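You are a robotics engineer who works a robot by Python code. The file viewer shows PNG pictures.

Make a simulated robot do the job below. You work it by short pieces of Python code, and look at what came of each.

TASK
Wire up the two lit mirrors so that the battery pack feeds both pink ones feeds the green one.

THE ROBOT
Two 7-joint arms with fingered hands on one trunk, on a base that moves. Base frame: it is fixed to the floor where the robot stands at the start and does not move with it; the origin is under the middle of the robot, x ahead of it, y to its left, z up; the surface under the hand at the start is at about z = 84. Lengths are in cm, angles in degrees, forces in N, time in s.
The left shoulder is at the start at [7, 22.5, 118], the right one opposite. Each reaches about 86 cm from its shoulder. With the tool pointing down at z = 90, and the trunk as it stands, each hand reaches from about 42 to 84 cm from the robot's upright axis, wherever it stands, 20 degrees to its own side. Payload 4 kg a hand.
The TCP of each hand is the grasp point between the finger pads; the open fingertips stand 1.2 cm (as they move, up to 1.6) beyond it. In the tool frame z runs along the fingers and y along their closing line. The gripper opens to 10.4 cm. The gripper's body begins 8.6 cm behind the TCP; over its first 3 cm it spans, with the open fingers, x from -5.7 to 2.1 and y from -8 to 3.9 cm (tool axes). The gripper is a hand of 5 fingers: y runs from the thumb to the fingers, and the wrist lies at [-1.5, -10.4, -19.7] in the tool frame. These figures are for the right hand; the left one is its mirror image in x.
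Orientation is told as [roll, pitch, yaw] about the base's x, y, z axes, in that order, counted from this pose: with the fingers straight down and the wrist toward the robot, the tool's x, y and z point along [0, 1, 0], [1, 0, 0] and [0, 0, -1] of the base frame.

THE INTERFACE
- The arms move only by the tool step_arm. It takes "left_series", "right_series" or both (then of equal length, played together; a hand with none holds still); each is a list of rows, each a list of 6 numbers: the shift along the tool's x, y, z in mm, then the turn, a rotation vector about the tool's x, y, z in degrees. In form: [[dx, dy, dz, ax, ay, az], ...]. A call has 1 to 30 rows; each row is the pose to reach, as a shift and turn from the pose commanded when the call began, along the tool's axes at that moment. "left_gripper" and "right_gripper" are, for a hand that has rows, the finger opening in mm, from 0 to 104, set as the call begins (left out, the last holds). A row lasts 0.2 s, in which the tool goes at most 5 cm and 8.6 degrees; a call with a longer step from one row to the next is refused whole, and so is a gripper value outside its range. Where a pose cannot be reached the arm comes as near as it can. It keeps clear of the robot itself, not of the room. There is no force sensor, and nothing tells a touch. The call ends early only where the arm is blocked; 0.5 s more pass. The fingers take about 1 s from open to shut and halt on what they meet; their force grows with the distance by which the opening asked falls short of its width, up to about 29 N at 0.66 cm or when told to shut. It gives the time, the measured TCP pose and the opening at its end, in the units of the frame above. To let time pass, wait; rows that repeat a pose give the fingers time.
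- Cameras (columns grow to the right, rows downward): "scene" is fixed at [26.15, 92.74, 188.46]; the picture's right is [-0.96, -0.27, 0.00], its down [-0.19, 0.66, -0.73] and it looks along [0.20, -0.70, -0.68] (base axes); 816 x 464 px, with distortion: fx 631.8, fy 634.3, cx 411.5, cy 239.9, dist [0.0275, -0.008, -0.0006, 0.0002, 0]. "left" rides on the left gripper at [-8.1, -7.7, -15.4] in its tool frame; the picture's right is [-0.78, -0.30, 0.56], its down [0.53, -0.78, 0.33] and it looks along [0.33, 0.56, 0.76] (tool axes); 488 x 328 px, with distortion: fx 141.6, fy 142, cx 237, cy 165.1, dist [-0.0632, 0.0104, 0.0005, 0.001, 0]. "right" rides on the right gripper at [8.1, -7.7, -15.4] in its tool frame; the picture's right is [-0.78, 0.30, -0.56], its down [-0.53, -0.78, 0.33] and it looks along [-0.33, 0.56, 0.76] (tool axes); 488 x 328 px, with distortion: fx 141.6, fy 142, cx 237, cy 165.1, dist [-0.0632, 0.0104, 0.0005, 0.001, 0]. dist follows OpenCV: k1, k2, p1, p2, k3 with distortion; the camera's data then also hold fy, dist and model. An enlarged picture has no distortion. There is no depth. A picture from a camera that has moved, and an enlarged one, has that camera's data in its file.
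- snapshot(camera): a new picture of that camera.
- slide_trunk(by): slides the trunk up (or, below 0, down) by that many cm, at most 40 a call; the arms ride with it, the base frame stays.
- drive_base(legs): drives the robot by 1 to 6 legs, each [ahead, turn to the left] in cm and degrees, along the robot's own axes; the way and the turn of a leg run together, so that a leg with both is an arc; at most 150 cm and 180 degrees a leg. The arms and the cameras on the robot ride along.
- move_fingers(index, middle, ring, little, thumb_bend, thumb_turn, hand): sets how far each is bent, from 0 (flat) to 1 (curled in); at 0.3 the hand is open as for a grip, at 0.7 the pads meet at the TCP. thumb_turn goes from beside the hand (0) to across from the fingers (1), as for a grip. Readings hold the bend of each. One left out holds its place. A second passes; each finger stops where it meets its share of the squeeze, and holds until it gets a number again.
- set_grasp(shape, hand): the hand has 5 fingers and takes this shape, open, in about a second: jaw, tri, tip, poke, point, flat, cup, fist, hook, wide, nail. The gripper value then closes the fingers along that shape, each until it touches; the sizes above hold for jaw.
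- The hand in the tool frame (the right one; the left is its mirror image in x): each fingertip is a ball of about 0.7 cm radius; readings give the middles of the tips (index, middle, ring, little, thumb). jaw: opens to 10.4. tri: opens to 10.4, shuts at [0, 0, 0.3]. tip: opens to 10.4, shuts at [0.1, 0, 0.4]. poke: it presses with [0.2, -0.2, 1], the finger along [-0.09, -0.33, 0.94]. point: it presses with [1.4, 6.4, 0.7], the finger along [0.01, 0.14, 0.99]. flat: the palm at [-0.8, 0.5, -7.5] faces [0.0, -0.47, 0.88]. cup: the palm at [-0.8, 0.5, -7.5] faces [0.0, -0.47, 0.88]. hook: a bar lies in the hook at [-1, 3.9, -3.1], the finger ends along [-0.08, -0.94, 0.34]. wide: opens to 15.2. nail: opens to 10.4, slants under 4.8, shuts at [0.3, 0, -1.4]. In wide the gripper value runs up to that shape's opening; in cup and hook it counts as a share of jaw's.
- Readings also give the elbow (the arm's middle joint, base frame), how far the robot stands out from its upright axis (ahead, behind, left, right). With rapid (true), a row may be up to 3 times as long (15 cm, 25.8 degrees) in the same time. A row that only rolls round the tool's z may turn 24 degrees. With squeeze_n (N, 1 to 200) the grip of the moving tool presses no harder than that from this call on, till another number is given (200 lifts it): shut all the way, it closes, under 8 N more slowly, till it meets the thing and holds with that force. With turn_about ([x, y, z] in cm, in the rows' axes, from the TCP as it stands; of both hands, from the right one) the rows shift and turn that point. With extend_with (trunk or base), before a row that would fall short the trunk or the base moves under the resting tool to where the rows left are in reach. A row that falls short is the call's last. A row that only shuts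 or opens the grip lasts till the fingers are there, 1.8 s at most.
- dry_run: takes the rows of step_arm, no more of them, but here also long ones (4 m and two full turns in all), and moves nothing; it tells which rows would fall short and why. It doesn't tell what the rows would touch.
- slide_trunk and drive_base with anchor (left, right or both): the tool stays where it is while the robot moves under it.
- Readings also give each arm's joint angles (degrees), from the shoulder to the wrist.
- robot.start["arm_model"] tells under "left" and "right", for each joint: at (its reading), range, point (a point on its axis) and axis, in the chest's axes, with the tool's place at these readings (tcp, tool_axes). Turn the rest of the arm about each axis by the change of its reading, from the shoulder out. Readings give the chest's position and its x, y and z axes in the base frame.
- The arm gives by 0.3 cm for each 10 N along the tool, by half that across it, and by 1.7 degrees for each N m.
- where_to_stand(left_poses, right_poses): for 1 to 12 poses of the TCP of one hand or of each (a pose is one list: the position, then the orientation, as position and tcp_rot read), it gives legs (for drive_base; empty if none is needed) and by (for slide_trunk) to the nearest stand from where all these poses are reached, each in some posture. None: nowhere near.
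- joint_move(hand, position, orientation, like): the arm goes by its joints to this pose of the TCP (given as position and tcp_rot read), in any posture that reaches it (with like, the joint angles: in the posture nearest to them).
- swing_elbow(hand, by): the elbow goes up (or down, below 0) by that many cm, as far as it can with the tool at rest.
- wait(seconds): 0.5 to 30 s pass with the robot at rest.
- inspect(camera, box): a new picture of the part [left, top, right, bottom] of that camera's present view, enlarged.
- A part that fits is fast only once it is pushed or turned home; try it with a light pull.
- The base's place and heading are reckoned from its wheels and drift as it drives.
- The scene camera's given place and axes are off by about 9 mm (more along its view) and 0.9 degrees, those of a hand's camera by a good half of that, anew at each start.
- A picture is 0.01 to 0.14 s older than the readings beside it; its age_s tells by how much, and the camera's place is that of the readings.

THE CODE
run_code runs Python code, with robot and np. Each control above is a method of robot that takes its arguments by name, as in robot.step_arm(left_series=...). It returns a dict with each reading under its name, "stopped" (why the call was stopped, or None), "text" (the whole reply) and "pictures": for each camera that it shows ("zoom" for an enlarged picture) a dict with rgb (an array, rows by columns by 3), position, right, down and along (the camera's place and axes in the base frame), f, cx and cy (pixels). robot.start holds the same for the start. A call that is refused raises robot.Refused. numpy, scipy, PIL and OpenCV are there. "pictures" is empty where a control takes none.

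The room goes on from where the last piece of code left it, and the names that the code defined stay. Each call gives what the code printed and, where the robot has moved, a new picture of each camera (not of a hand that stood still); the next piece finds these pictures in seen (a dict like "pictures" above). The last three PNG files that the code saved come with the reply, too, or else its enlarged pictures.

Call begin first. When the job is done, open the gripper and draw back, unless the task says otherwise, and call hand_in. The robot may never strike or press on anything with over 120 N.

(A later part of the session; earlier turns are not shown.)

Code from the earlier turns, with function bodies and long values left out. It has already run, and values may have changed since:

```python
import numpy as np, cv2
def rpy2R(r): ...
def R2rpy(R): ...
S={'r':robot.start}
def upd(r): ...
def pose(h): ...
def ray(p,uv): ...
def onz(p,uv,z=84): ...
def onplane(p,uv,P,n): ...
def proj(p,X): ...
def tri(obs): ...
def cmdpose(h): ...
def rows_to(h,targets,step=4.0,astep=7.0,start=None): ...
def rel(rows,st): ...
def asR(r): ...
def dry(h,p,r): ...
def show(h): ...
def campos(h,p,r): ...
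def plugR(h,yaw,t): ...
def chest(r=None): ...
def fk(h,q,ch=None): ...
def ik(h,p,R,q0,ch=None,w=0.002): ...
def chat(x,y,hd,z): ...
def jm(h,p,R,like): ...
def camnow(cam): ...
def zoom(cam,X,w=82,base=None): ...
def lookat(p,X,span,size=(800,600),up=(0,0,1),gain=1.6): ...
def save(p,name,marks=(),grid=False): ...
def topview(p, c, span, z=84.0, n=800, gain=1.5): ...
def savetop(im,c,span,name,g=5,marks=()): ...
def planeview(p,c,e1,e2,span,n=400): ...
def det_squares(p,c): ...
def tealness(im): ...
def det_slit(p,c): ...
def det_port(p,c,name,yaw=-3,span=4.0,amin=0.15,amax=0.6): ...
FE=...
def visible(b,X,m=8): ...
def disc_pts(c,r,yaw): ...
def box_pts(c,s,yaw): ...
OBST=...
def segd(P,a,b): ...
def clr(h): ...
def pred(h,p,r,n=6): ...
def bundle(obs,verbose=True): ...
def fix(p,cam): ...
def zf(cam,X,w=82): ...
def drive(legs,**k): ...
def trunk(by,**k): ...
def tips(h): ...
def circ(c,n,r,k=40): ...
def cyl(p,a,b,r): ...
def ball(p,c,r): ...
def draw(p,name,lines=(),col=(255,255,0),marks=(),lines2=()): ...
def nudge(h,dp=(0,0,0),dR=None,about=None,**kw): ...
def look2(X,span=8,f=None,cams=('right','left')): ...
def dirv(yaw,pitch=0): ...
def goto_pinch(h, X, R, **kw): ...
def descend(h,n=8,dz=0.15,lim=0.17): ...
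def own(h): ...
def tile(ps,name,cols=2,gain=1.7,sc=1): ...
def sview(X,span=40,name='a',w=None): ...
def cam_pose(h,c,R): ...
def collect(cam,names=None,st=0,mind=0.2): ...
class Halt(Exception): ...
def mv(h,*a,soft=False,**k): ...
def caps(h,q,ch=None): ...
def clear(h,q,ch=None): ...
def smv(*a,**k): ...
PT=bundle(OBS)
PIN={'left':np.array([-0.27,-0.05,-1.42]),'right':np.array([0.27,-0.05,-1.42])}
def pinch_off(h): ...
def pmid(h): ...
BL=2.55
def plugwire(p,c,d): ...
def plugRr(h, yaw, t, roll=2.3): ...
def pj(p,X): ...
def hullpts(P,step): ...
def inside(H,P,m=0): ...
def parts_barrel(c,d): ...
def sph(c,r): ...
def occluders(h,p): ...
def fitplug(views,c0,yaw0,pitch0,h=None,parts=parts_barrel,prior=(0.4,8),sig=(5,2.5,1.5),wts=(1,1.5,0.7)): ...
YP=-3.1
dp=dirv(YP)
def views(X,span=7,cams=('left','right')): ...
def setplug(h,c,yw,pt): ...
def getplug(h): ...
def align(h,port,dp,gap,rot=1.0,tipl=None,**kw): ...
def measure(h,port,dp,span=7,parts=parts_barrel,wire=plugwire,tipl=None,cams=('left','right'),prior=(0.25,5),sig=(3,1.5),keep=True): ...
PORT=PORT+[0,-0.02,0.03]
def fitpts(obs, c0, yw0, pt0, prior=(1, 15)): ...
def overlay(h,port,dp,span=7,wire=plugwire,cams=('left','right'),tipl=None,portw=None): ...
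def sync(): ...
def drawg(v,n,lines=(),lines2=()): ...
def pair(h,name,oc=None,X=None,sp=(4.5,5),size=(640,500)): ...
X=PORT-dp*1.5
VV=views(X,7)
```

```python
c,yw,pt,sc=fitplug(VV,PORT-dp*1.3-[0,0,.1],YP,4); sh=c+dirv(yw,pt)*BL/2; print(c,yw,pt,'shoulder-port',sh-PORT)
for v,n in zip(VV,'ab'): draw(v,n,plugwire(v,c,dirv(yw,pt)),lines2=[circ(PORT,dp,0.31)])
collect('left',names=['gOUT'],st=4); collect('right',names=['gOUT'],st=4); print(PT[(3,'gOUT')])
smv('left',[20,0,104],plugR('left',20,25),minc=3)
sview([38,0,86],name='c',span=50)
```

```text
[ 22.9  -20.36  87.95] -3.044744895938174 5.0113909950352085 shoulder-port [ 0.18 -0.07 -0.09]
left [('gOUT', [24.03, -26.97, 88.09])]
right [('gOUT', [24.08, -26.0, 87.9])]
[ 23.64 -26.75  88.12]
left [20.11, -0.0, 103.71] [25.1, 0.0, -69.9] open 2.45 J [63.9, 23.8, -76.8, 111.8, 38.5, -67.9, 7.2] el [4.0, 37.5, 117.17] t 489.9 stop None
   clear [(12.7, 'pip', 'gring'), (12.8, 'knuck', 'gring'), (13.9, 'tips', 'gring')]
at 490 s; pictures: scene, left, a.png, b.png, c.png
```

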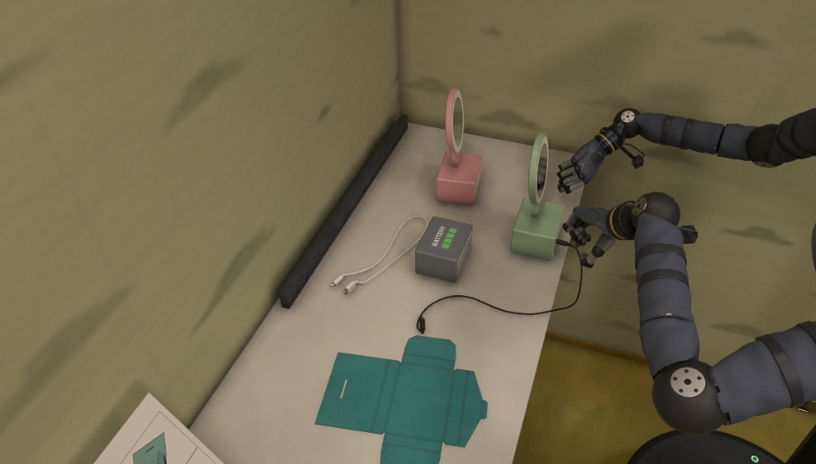

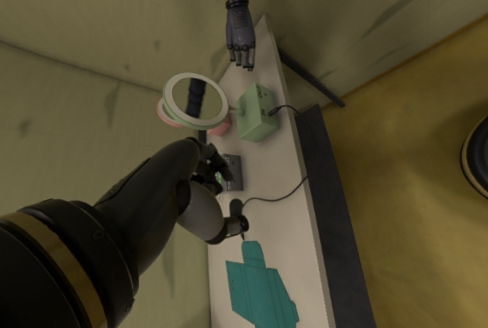

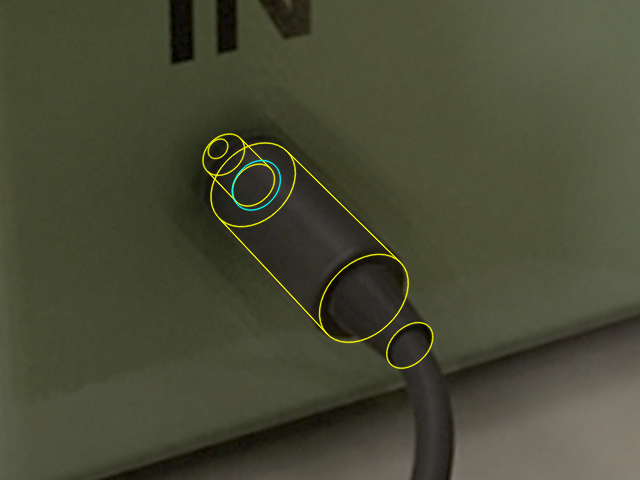

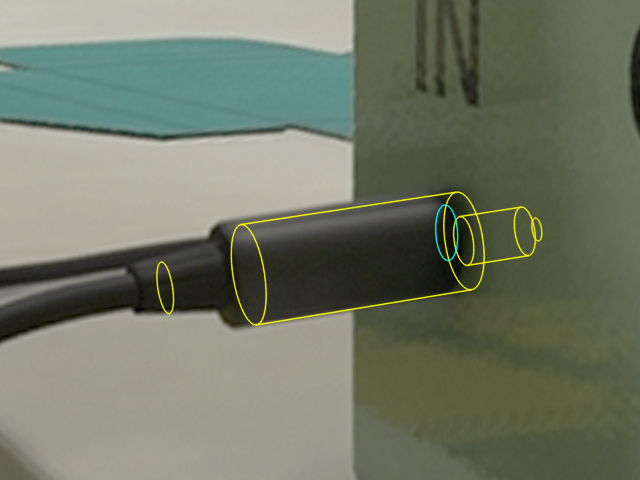

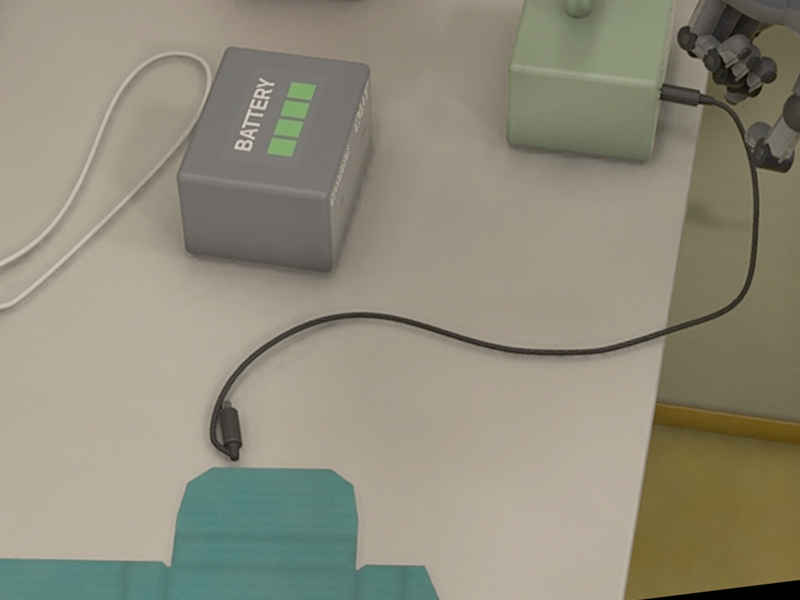

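```python
smv('left',[30,6,96],plugR('left',10,15),minc=3)
zl=fix(robot.inspect(camera='left',box=[150,110,400,278])['pictures']['zoom'],'left')
savetop(topview(zl,(36,2),36,z=84.4,gain=2),(36,2),36,'a',g=2)
```

```text
left [30.09, 5.84, 95.96] [14.9, 0.3, -80.0] open 2.45 J [63.8, 25.3, -76.1, 79.5, 74.8, -49.1, -37.3] el [3.88, 38.18, 117.29] t 492.4 stop None
   clear [(14.4, 'pip', 'bat'), (14.5, 'knuck', 'gring'), (15.1, 'pip', 'gring')]
at 492 s; pictures: scene, left, a.png
```

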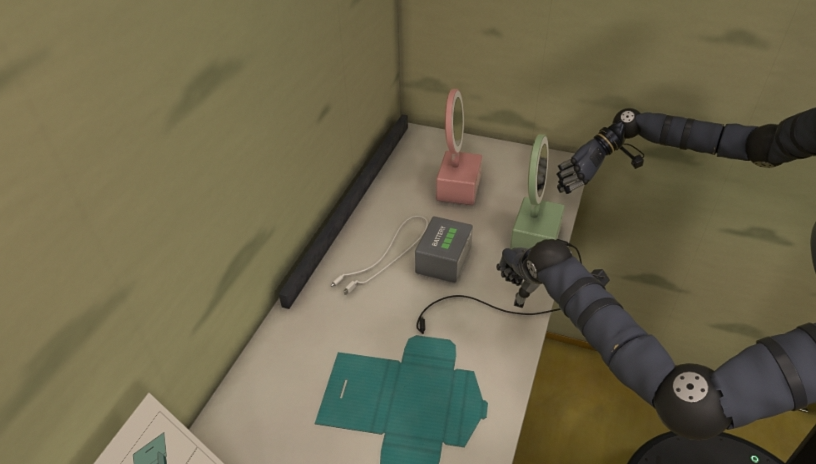

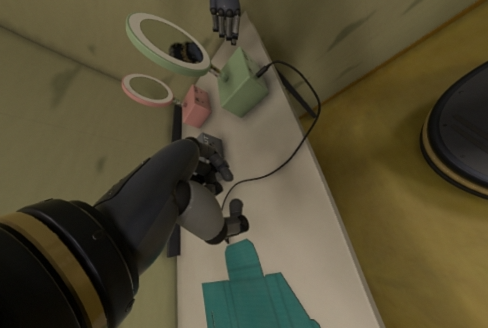

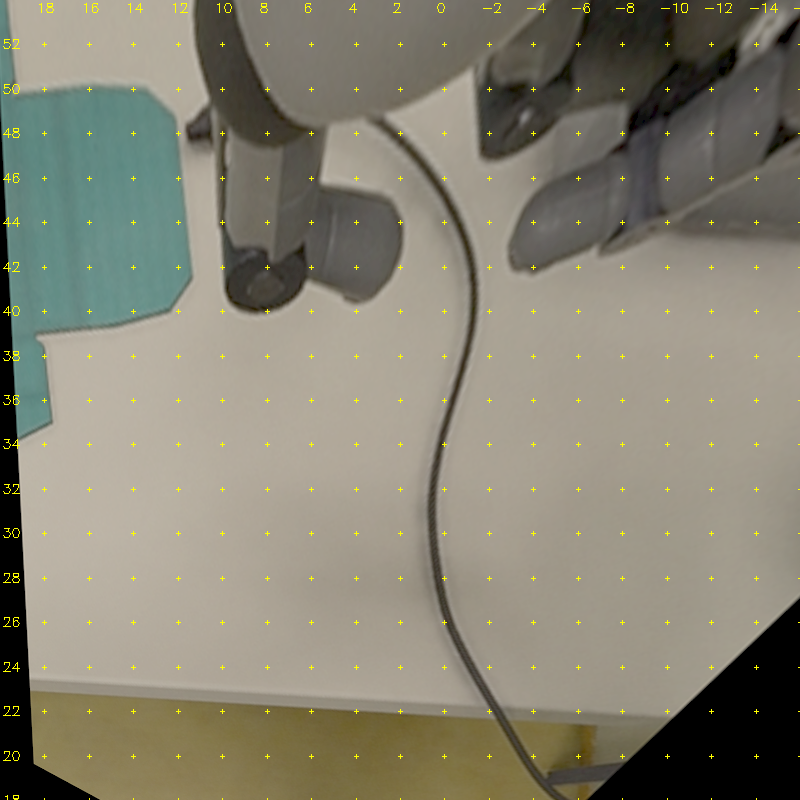

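```python
smv('right',[20,-42,94],plugR('right',-4,42),minc=2.5)
smv('left',[31,12,100],[0,0,-10],minc=3)
drive([[13,0]]); print(clr('right'),clr('left'))
FE.update(pIN=[45.9,-35.6,88.2],pOUT=[45.4,-42,88.2])
collect('right',names=['pIN','pOUT'],st=5)
save(camnow('right'),'a')
```

```text
right [19.94, -42.13, 93.98] [-42.1, 0.1, 86.3] open 1.72 J [-7.7, 54.4, 9.4, 87.2, 102.2, -58.8, -122.6] el [-23.56, -46.24, 111.69] t 494.2 stop None
   clear [(3.8, 'fore', 'rwall'), (4.7, 'wrist', 'rwall'), (5.4, 'upper', 'rwall')]
left [30.99, 11.85, 99.89] [0.1, -0.2, -10.0] open 2.45 J [60.0, 28.0, -67.4, 92.3, 36.4, -72.2, 48.9] el [2.14, 40.07, 116.37] t 499.2 stop None
   clear [(19.0, 'pip', 'bat'), (19.4, 'tips', 'bat'), (20.3, 'cam', 'gring')]
base [-17.33, 2.75, 0.7] None [-17.69, 3.21, 130.59]
left [43.82, 11.92, 100.04] [0.2, -0.3, -10.4] open 2.45 J [60.0, 28.0, -67.4, 92.3, 36.5, -72.2, 48.8] el [15.53, 39.91, 116.26] t 500.6 stop None
right [32.68, -42.12, 94.05] [-42.2, 0.0, 86.1] open 1.72 J [-7.6, 54.3, 9.3, 87.1, 102.3, -58.9, -122.6] el [-10.31, -46.22, 111.57] t 500.6 stop None
[(4.0, 'knuck', 'gring'), (4.8, 'fore', 'rwall'), (5.7, 'pip', 'gring')] [(16.7, 'tips', 'bat'), (17.2, 'pip', 'bat'), (18.1, 'thumb', 'bat')]
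right [('pIN', [45.9, -35.51, 88.42])]
at 501 s; pictures: scene, right, left, a.png
```

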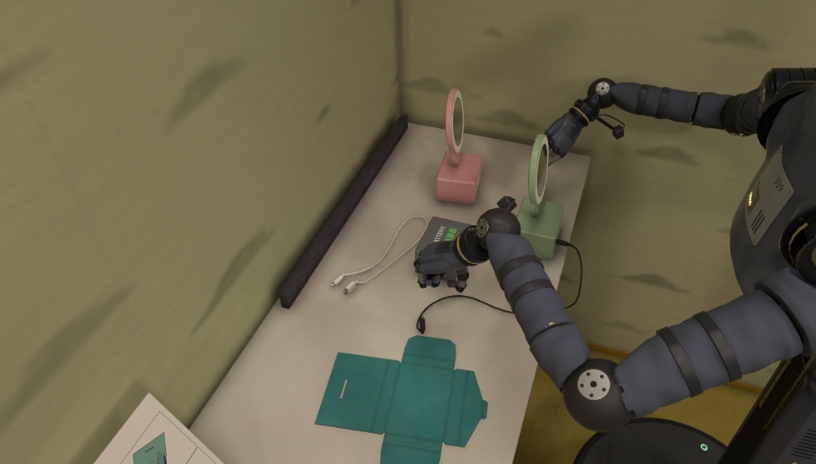

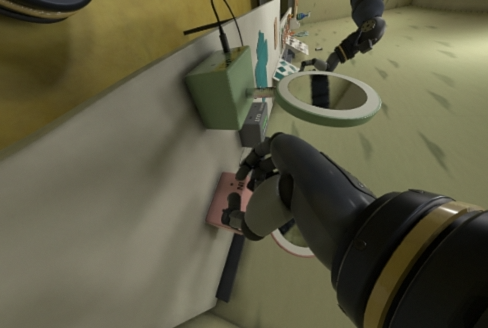

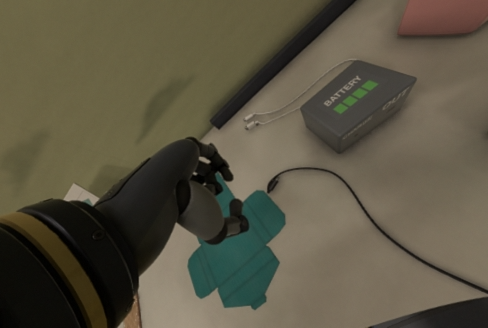

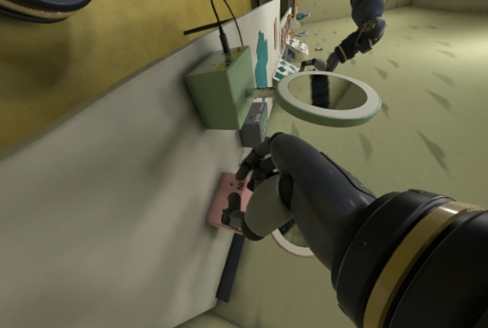

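```python
fr=fix(seen['right'],'right'); fl=fix(seen['left'],'left')
zr=fix(robot.inspect(camera='right',box=[200,40,420,188])['pictures']['zoom'],'right')
zs=robot.inspect(camera='scene',box=[400,70,640,270])['pictures']['zoom']
def ringw(c,r,yaw,th=0.7):
    n=dirv(yaw); return [circ(np.array(c)+n*s*th,n,r) for s in (-1,1)]
GR=([31.3,-24.1,104.3],8.0,-3); PR=([53.2,-39.3,104.3],8.0,-4)
def big(p,k=2):
    q=dict(p); q['rgb']=cv2.resize(p['rgb'],None,fx=k,fy=k,interpolation=cv2.INTER_CUBIC); q['f']=p['f']*k; q['cx']=(p['cx']+.5)*k-.5; q['cy']=(p['cy']+.5)*k-.5
    if 'fy' in p: q['fy']=p['fy']*k
    return q
draw(big(zr),'a',ringw(*GR)+ringw(*PR)); draw(zs,'b',ringw(*GR)+ringw(*PR))
draw(big(fr),'c',ringw(*GR)+ringw(*PR))
```

```text
at 501 s; pictures: a.png, b.png, c.png
```

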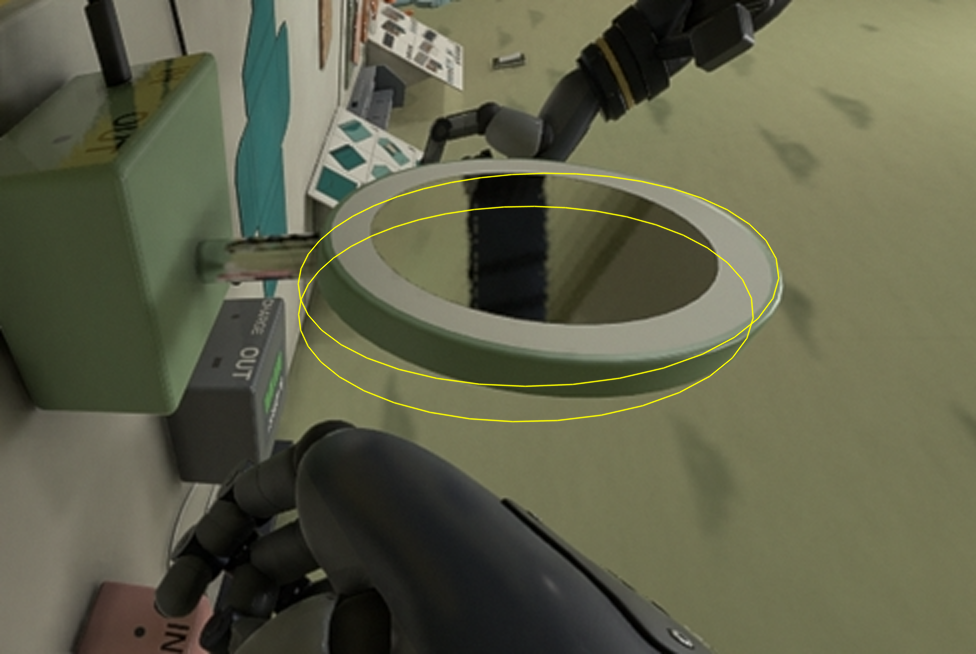

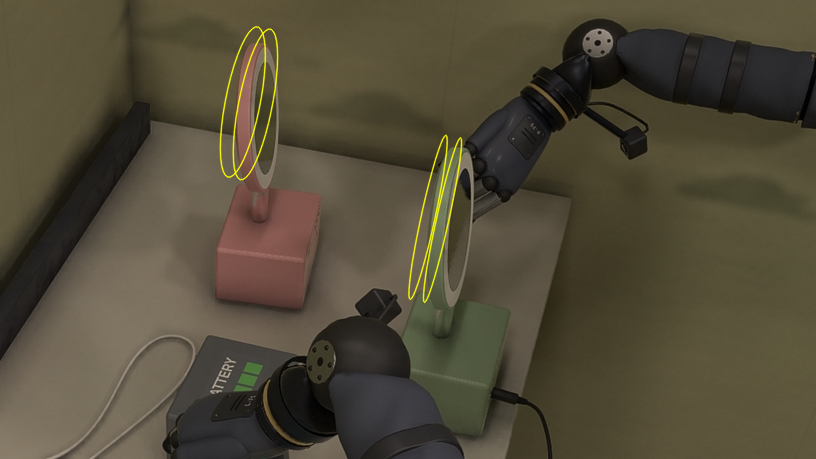

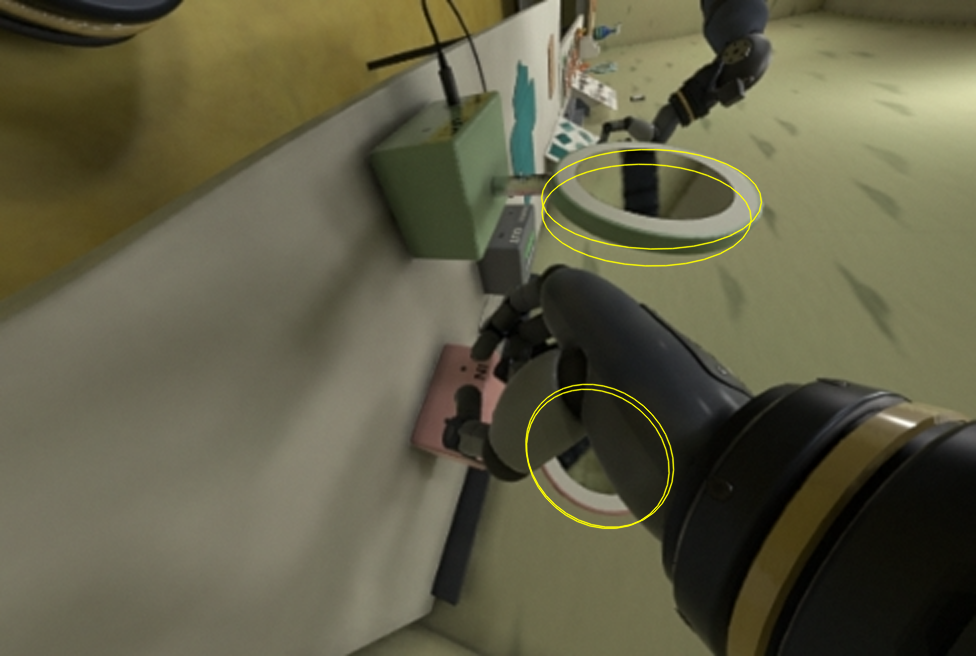

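```python
OBST['gring']=disc_pts([30.7,-23.9,104.6],7.8,-3); OBST['pring']=disc_pts([52.4,-39,104],7.7,-4)
OBST['pbase']=box_pts([50.7,-39.2,87.9],[10,13.4,7.5],-4); OBST['bat']=box_pts([48.6,-11,87.9],[10,13.4,7.5],-3.7)
mv('left',grip=20,hold=2,quiet=True)
smv('left',[48,10,89],[0,-2,0],minc=2)
c=(48.5,9); zl=zf('left',[*c,84.75]); savetop(topview(zl,c,10,z=84.75,gain=2),c,10,'a',g=1)
```

```text
left [48.19, 10.18, 88.81] [-0.2, -2.0, -0.3] open 2.04 J [53.6, 16.8, -70.6, 70.3, 22.6, -60.7, 58.4] el [15.55, 33.56, 112.14] t 503.5 stop None
   clear [(9.8, 'knuck', 'table'), (10.5, 'wrist', 'table'), (12.2, 'thumb', 'bat')]
at 504 s; pictures: scene, left, a.png
```

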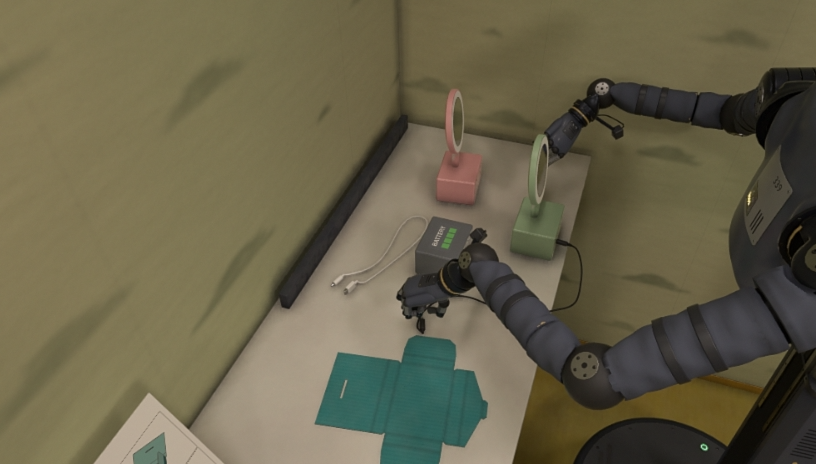

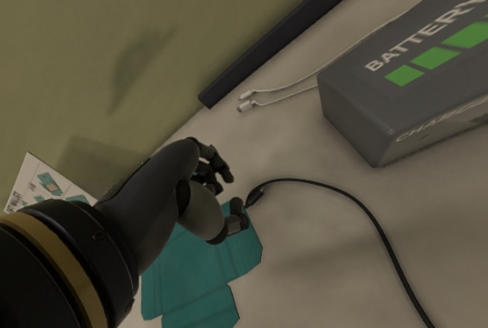

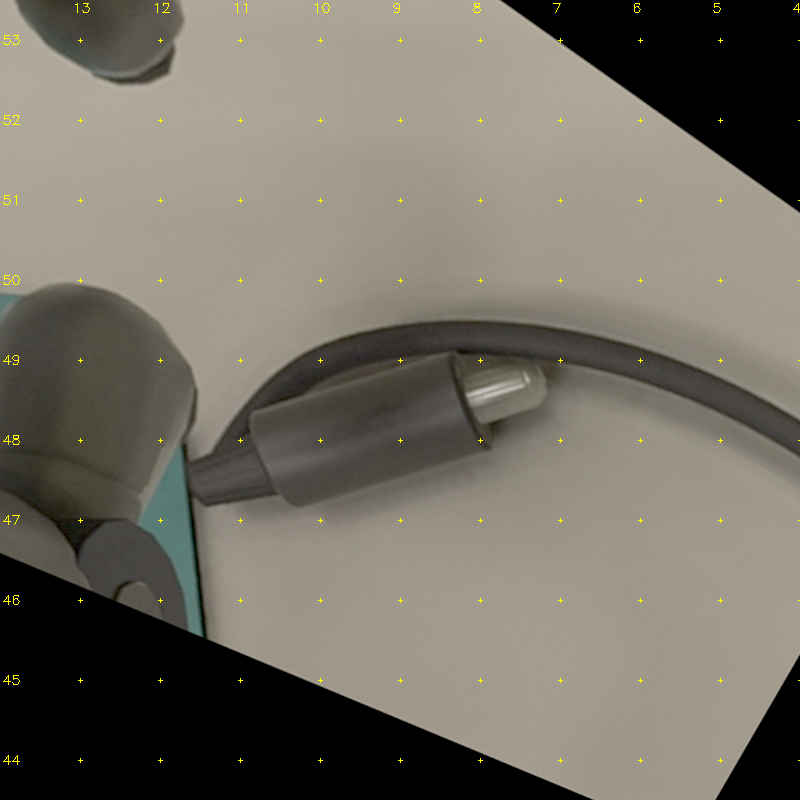

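```python
mv('left',grip=25,hold=2,quiet=True)
Rf=rpy2R([0,-2,16]); Gp=np.array([48.25,9.3,0])
goto_pinch('left',Gp+[0,0,86.6],Rf,step=1.5)
goto_pinch('left',Gp+[0,0,85.45],Rf,step=0.6)
descend('left',n=7)
o=[own('left')]
nudge('left',[0,0,0.12],quiet=True)
x=mv('left',grip=0,hold=5,squeeze_n=6); o.append(own('left'))
x=nudge('left',[0,0,3],step=0.7); o.append(own('left'))
tile(o,'a')
```

```text
left [48.22, 9.44, 85.47] [-0.2, -1.8, 16.0] open 2.47 J [50.9, 8.8, -69.2, 60.7, 12.8, -66.6, 73.8] el [15.48, 29.06, 110.41] t 505.5 stop None
left [48.35, 9.57, 83.85] [-0.2, -1.8, 15.9] open 2.47 J [50.1, 7.8, -69.4, 57.7, 11.9, -64.1, 73.9] el [14.72, 28.7, 110.0] t 507.3 stop None
83.95 [48.35  9.57 83.85] [50.36  9.95 85.25 46.43  8.86 85.33] 0.0
83.8 [48.38  9.57 83.68] [50.39  9.95 85.08 46.46  8.86 85.16] -0.02
83.65 [48.38  9.56 83.67] [50.39  9.94 85.07 46.46  8.85 85.15] 0.12
83.5 [48.36  9.52 83.35] [50.37  9.9  84.75 46.44  8.81 84.83] -0.05
83.35 [48.36  9.51 83.34] [50.37  9.89 84.74 46.44  8.8  84.82] 0.09
83.2 [48.4   9.43 83.32] [50.4   9.77 84.79 46.44  8.69 84.86] 0.22
left [48.44, 9.41, 83.43] [-0.4, -1.8, 15.9] open 0.65 J [50.0, 7.0, -69.4, 56.0, 11.6, -63.0, 74.0] el [14.98, 28.13, 110.02] t 511.9 stop None
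left [48.27, 9.53, 86.34] [-0.3, -1.8, 15.9] open 0.05 J [51.5, 9.4, -69.5, 62.0, 13.6, -67.6, 73.6] el [15.63, 29.55, 110.43] t 513.5 stop None
at 514 s; pictures: scene, left, a.png
```

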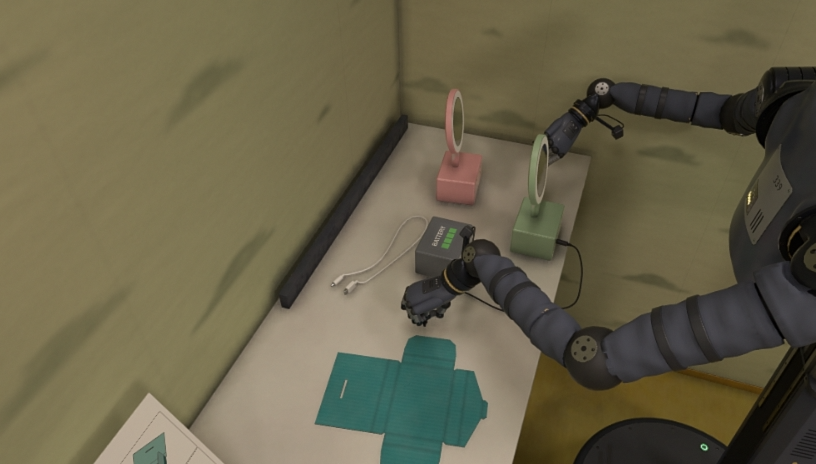

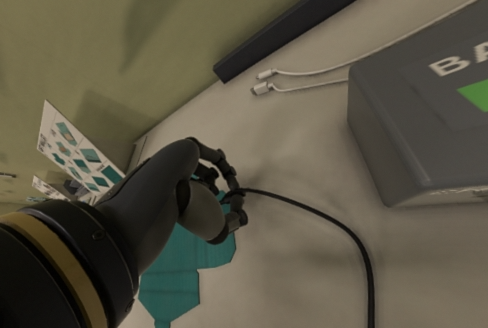

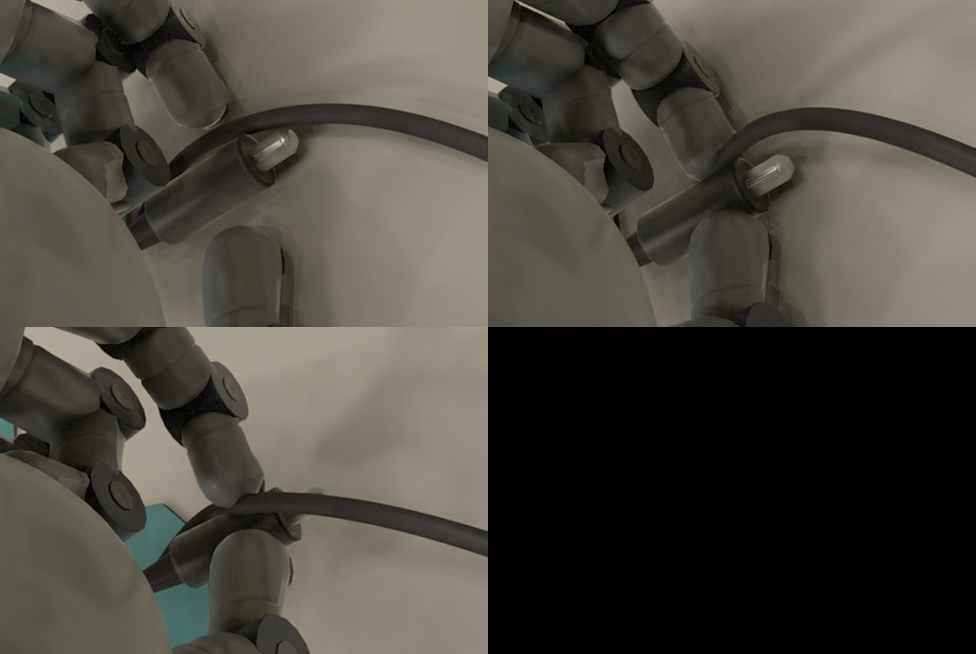

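```python
mid=pmid('left'); print(S['r']['left_fingertips'])
draw(lookat(zf('left',mid),mid,8,gain=2.2),'a'); sview(mid-[0,0,1],span=16,name='b')
```

```text
[[-0.54, 0.59, -1.19], [0.86, -0.19, -5.87], [2.56, -0.41, -6.62], [3.68, -0.57, -7.03], [-0.41, -1.52, -1.27]]
at 514 s; pictures: a.png, b.png
```

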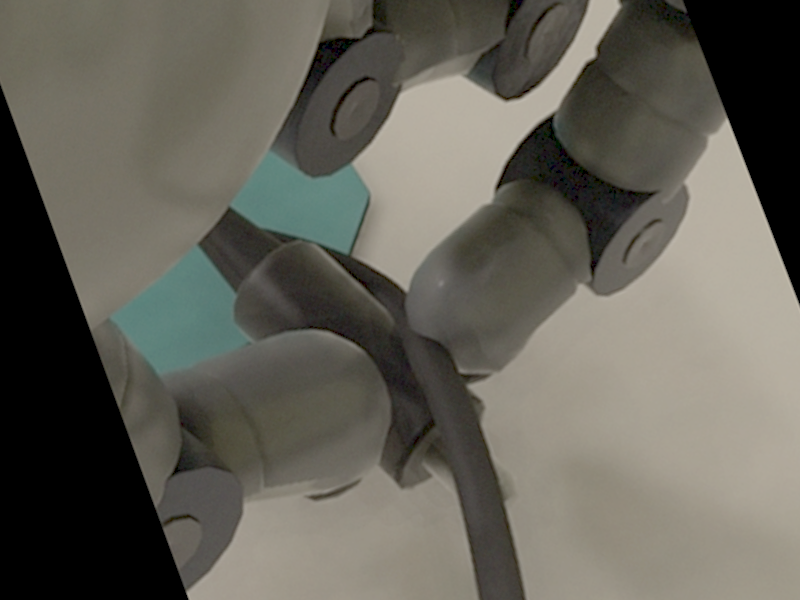

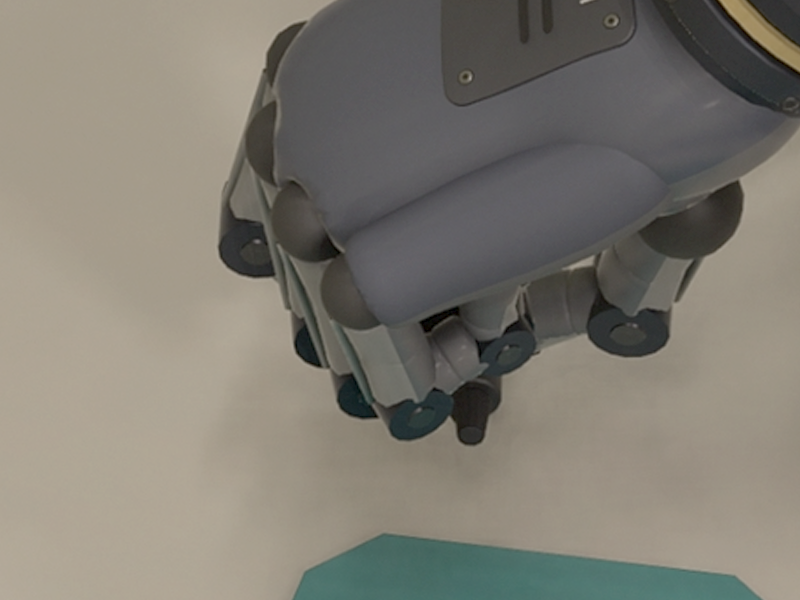

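```python
Rf=rpy2R([0,-2,58])
print(pred('left',np.array([55,6,88.]),Rf),dry('left',[55,6,88.],Rf)[:200])
smv('left',[55,6.5,88.],Rf,step=1.5,astep=5,da=25)
sview([48,4,86],span=30,name='a'); tile([own('left')],'b',cols=1)
```

```text
((7.0, 'thumb', 'bat'), array([ 66., -21., -63.,   7.,  10., -70., 100.]), np.float64(4.16), array([ 17.31,  12.42, 119.29])) left hand would fall short: row 3, 4 (row 3: the arm is stretched; short by 1.1 cm and 6.0 degrees; no clear posture reaches the last pose from here; it does with the base 10.0 cm ahead and 0.0 to the
!! stopped None err 2.778488797889961 15.797225918741486
clock: 516.0
left_position: [52.6, 7.62, 87.16]
left_tcp_rot: [0.1, -1.9, 42.2]
left_opening: 0.08
left_shape: nail
left_bend: [0.76, 1.0, 1.0, 1.0, 0.5, 1.0]
left_fingertips: [[-0.66, 0.51, -1.26], [0.86, -0.19, -5.87], [2.56, -0.41, -6.62], [3.68, -0.57, -7.03], [-0.41, -1.52, -1.27]]
left_joint angles: [64.0, -18.7, -70.0, 9.6, 15.8, -63.3, 88.3]
left_elbow: [17.27, 13.44, 117.96]
left hand out of reach, approached as far as the arm can: row 2 (row 2: the arm is stretched; short by 0.6 cm and 3.0 degrees)
right_position: [32.84, -42.06, 93.87]
right_tcp_rot: [-42.0, 0.1, 86.1]
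right_opening
Traceback (most recent call last):
  File "code95", line 3, in <module>
    smv('left',[55,6.5,88.],Rf,step=1.5,astep=5,da=25)
    ~~~^^^^^^^^^^^^^^^^^^^^^^^^^^^^^^^^^^^^^^^^^^^^^^^
  File "code58", line 26, in smv
    if not _smv(*a,**k): raise Halt('clearance')
           ~~~~^^^^^^^^
  File "code24", line 40, in smv
    mv(h,pi,Ri,quiet=True,**kw)
    ~~^^^^^^^^^^^^^^^^^^^^^^^^^
  File "code58", line 5, in mv
    if CMD[h] is None and not soft: raise Halt('move stopped')
                                    ^^^^^^^^^^^^^^^^^^^^^^^^^^
Halt: move stopped
at 516 s; pictures: scene, left
```

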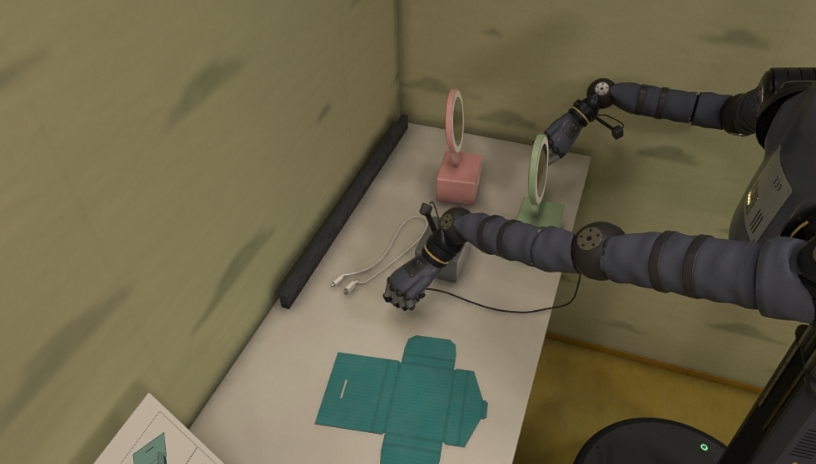

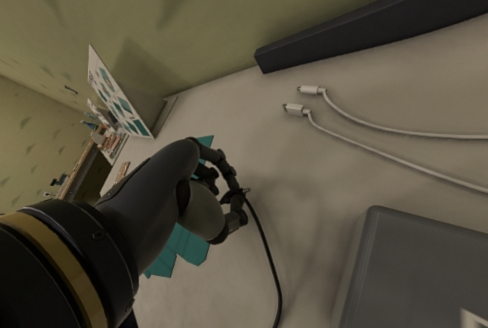

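```python
trunk(-10,anchor='both'); show('left'); show('right'); print(clr('left'),clr('right'))
print(dry('left',[54,6.5,87.],Rf)[:200])
tile([own('left')],'b',cols=1)
```

```text
chest [-17.45, 3.1, 120.93] None
left [52.72, 7.56, 87.26] [0.2, -2.2, 42.2] open 0.08 J [68.5, -4.8, -72.8, 42.4, 22.6, -85.1, 89.5] el [20.11, 21.92, 109.25] t 518.2 stop None
right [32.89, -42.1, 94.02] [-42.0, 0.1, 86.1] open 1.72 J [-10.5, 62.6, 17.7, 96.0, 104.9, -62.2, -110.7] el [-10.74, -48.59, 106.06] t 518.2 stop None
[(7.1, 'thumb', 'bat'), (7.6, 'wrist', 'bat'), (8.1, 'knuck', 'table')] [(3.8, 'upper', 'rwall'), (4.7, 'fore', 'rwall'), (4.9, 'knuck', 'gring')]
left hand would fall short: row 2 (row 2: the arm would meet the robot's body; short by 0.6 cm and 5.0 degrees; the last pose is in reach with the trunk moved by -10.0 cm; with extend_with the robot l
at 518 s; pictures: scene, b.png
```

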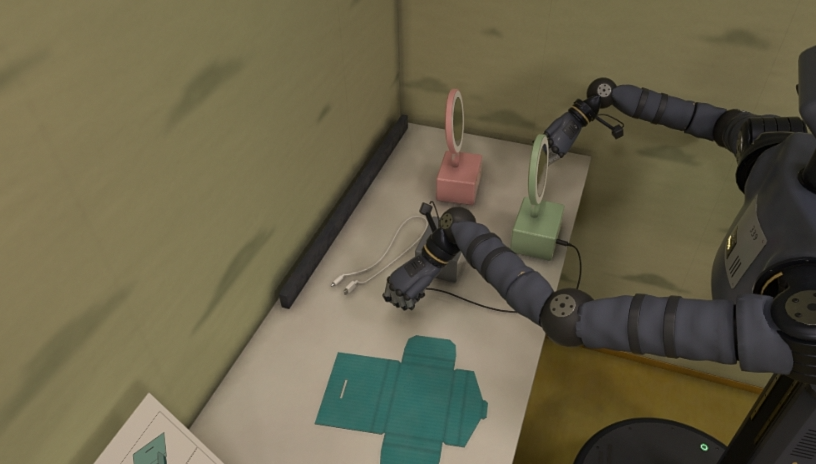

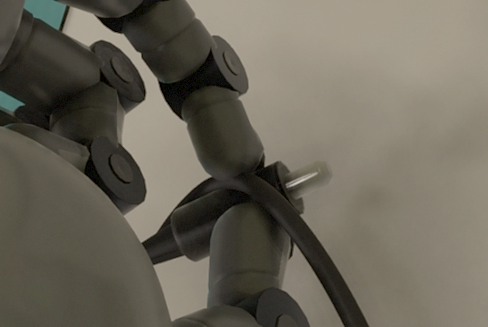

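```python
Rf=rpy2R([0,-2,48])
print(dry('left',[53,6.5,84.],Rf)[:100])
goto_pinch('left',[53,6.5,86.5],Rf,step=1)
goto_pinch('left',[53,6.5,85.45],Rf,step=0.5)
descend('left',n=4,lim=0.12)
x=mv('left',grip=20,hold=5,squeeze_n=200); o=[own('left')]
nudge('left',[0,0,4],step=0.6,hold=3); o.append(own('left')); tile(o,'b')
sview([48,4,86],span=30,name='a')
```

```text
every row is in reach
left fingertips at the last pose, as now bent (base frame): [[53.6, 6.4, 85.1]
left [52.48, 6.5, 84.99] [-0.1, -1.9, 48.1] open 0.08 J [69.5, -11.5, -76.1, 29.4, 25.2, -81.7, 94.0] el [19.33, 17.36, 110.06] t 519.3 stop None
left [53.04, 7.01, 84.04] [-0.2, -2.0, 47.7] open 0.08 J [69.3, -13.0, -76.0, 25.0, 25.0, -78.7, 93.0] el [19.13, 16.78, 110.35] t 520.4 stop None
84.13 [53.04  7.01 84.04] [53.77  6.99 85.45 52.29  5.58 85.26] 0.0
83.98 [53.04  7.   84.  ] [53.77  6.99 85.41 52.3   5.57 85.22] 0.11
83.83 [53.13  7.04 84.01] [53.86  7.03 85.42 52.38  5.61 85.23] 0.27
left [53.22, 6.83, 83.83] [-0.1, -2.0, 48.0] open 2.04 J [69.2, -13.6, -76.0, 23.9, 24.8, -78.1, 93.0] el [19.28, 16.26, 109.92] t 523.2 stop None
left [53.06, 6.97, 87.76] [-0.1, -2.0, 48.0] open 2.04 J [72.9, -9.6, -79.0, 32.8, 30.1, -84.2, 93.8] el [20.2, 18.84, 111.28] t 525.3 stop None
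at 525 s; pictures: scene, left, b.png, a.png
```

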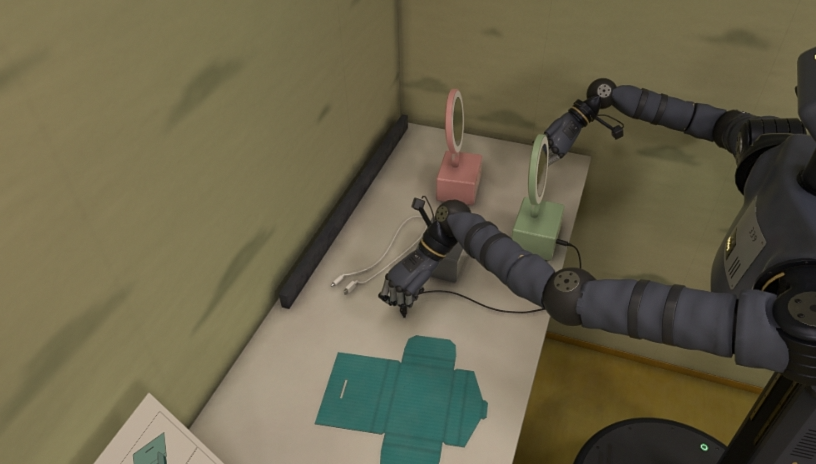

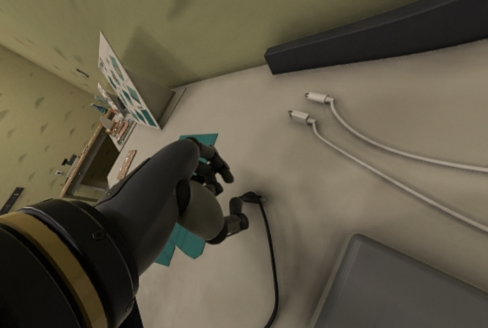

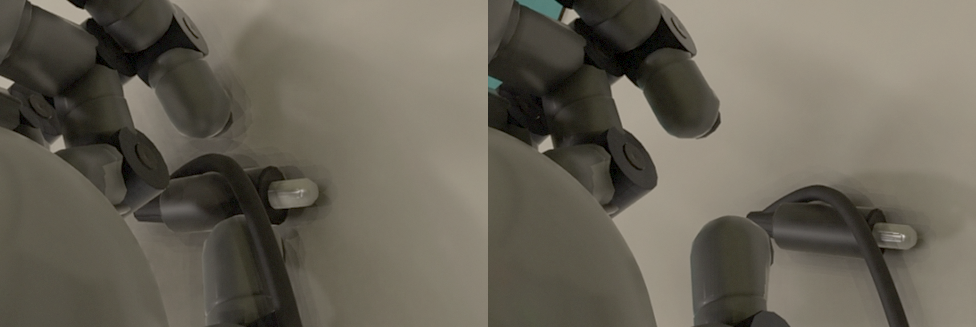

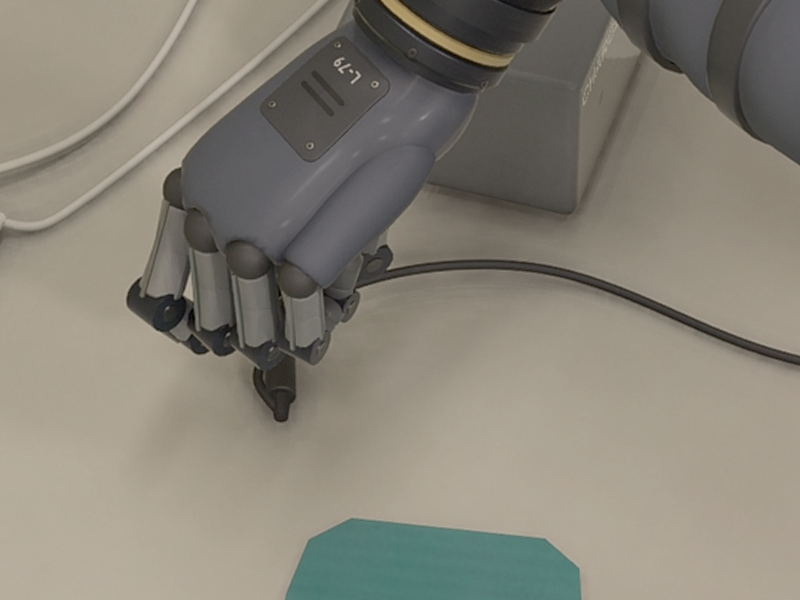

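```python
smv('left',[50,14,93],[0,-2,-30],da=20)
c=(50,6); zl=zf('left',[*c,84.6],w=130); savetop(topview(zl,c,20,z=84.55,gain=2),c,20,'a',g=2)
sview([48,4,86],span=30,name='b')
```

```text
left [49.8, 14.18, 92.85] [0.0, -2.1, -30.0] open 2.04 J [74.6, 31.1, -80.1, 77.2, 65.2, -51.1, 18.6] el [17.35, 41.33, 113.23] t 530.3 stop None
   clear [(13.8, 'knuck', 'table'), (14.5, 'wrist', 'table'), (16.0, 'pip', 'bat')]
at 530 s; pictures: scene, left, a.png, b.png
```

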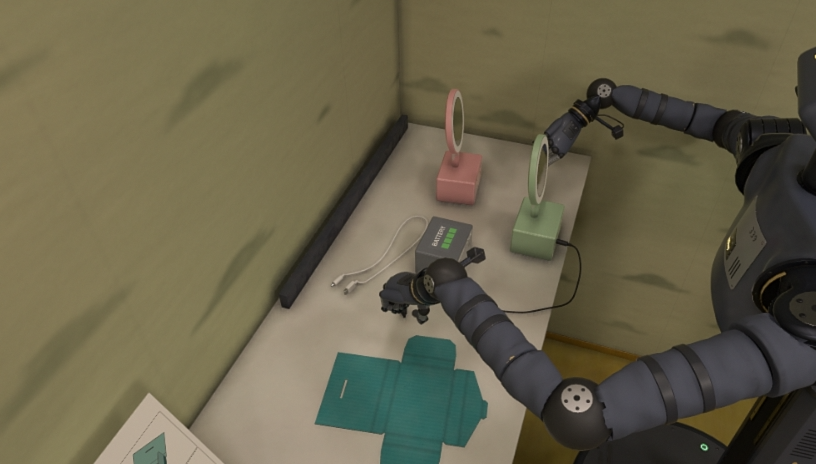

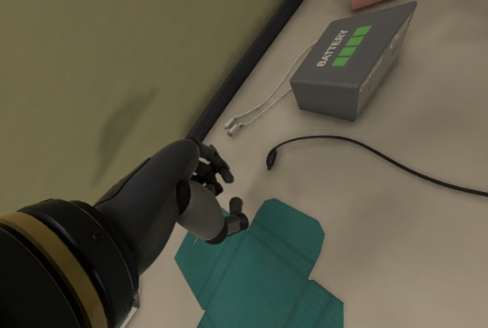

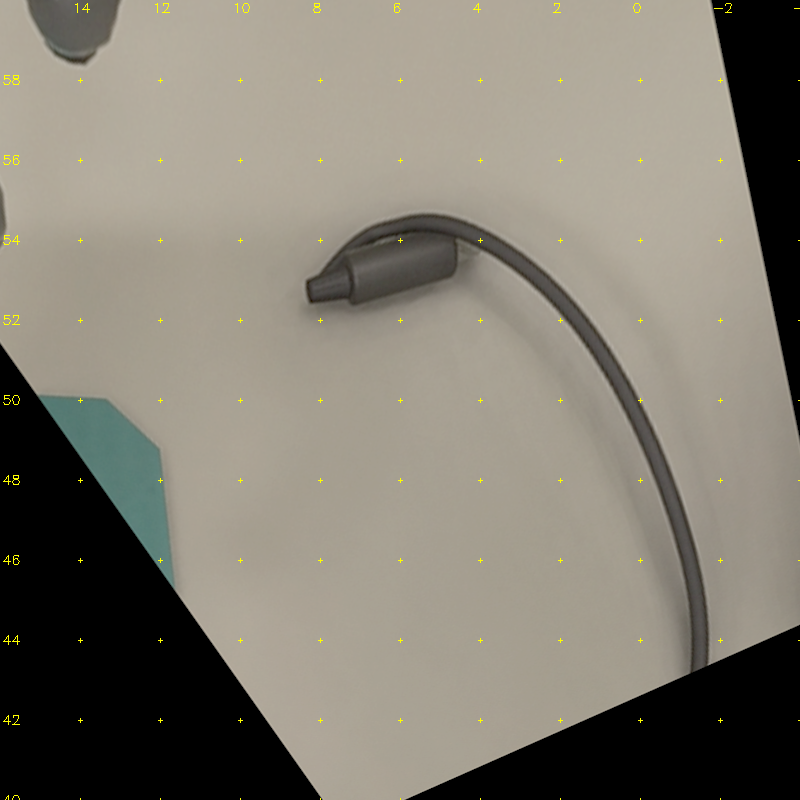

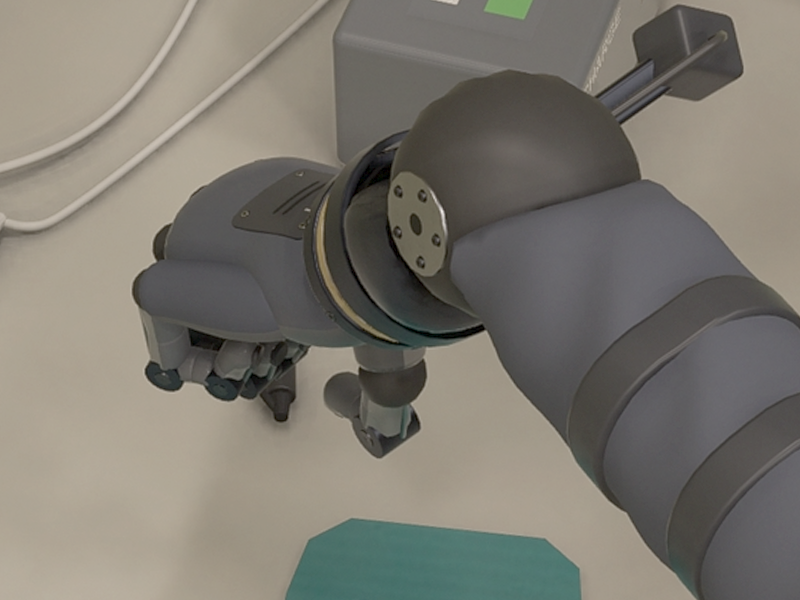

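```python
Rf=rpy2R([0,-2,-55])
Cp=np.array([49.3,0.7,85.6])
smv('left',Cp+[0,0,3.5]-Rf@PIN['left'],Rf,minc=1.5)
zl=zf('left',Cp); v=lookat(zl,Cp+[0,0,1],9); draw(v,'a',marks=[Cp])
savetop(topview(zl,(50,2),12,z=85.6,gain=2),(50,2),12,'b',g=1)
```

```text
!! not moving on: clearance ((1.0, 'pip', 'bat'), array([ 71.,  10., -79.,  54.,  81., -47., -17.]), np.float64(0.0), array([ 20.34,  30.07, 110.4 ]))
left [49.57, 5.22, 89.07] [-0.2, -2.0, -46.5] open 2.04 J [71.8, 18.4, -80.3, 64.2, 74.8, -46.9, -2.7] el [19.78, 34.61, 111.43] t 532.1 stop None
Traceback (most recent call last):
  File "code99", line 3, in <module>
    smv('left',Cp+[0,0,3.5]-Rf@PIN['left'],Rf,minc=1.5)
    ~~~^^^^^^^^^^^^^^^^^^^^^^^^^^^^^^^^^^^^^^^^^^^^^^^^
  File "code58", line 26, in smv
    if not _smv(*a,**k): raise Halt('clearance')
                         ^^^^^^^^^^^^^^^^^^^^^^^
Halt: clearance
at 532 s; pictures: scene, left
```

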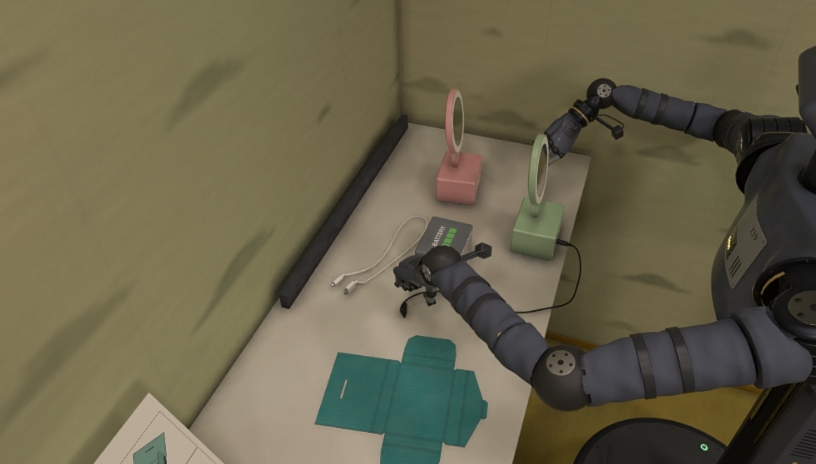

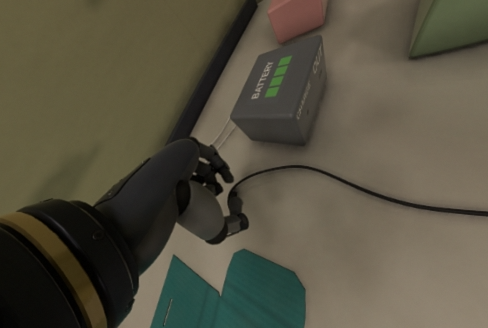

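```python
zprev=zl
zl=zf('left',[51,2,85.5],w=110)
pts=[(54.6,5.2),(54.1,3.9),(53.2,2.7),(52.3,1.8),(51,0.65),(49.7,-0.1),(47,-1.2),(44,-1.5)]
L=[np.array([onz(zprev,proj(zprev,[x,y,84.55])[0],h) for x,y in pts]) for h in (84.4,85.4,86.4,87.4)]
v=lookat(zl,[50,2,85.5],14,gain=2); draw(v,'a',L[::2],lines2=L[1::2]); print(L[1],L[2])
```

```text
[[54.03  5.41 85.4 ]
 [53.55  4.16 85.4 ]
 [52.68  3.   85.4 ]
 [51.82  2.13 85.4 ]
 [50.56  1.02 85.4 ]
 [49.31  0.3  85.4 ]
 [46.71 -0.76 85.4 ]
 [43.82 -1.05 85.4 ]] [[53.37  5.66 86.4 ]
 [52.91  4.46 86.4 ]
 [52.08  3.35 86.4 ]
 [51.25  2.52 86.4 ]
 [50.05  1.47 86.4 ]
 [48.85  0.78 86.4 ]
 [46.37 -0.24 86.4 ]
 [43.6  -0.51 86.4 ]]
at 532 s; pictures: a.png
```

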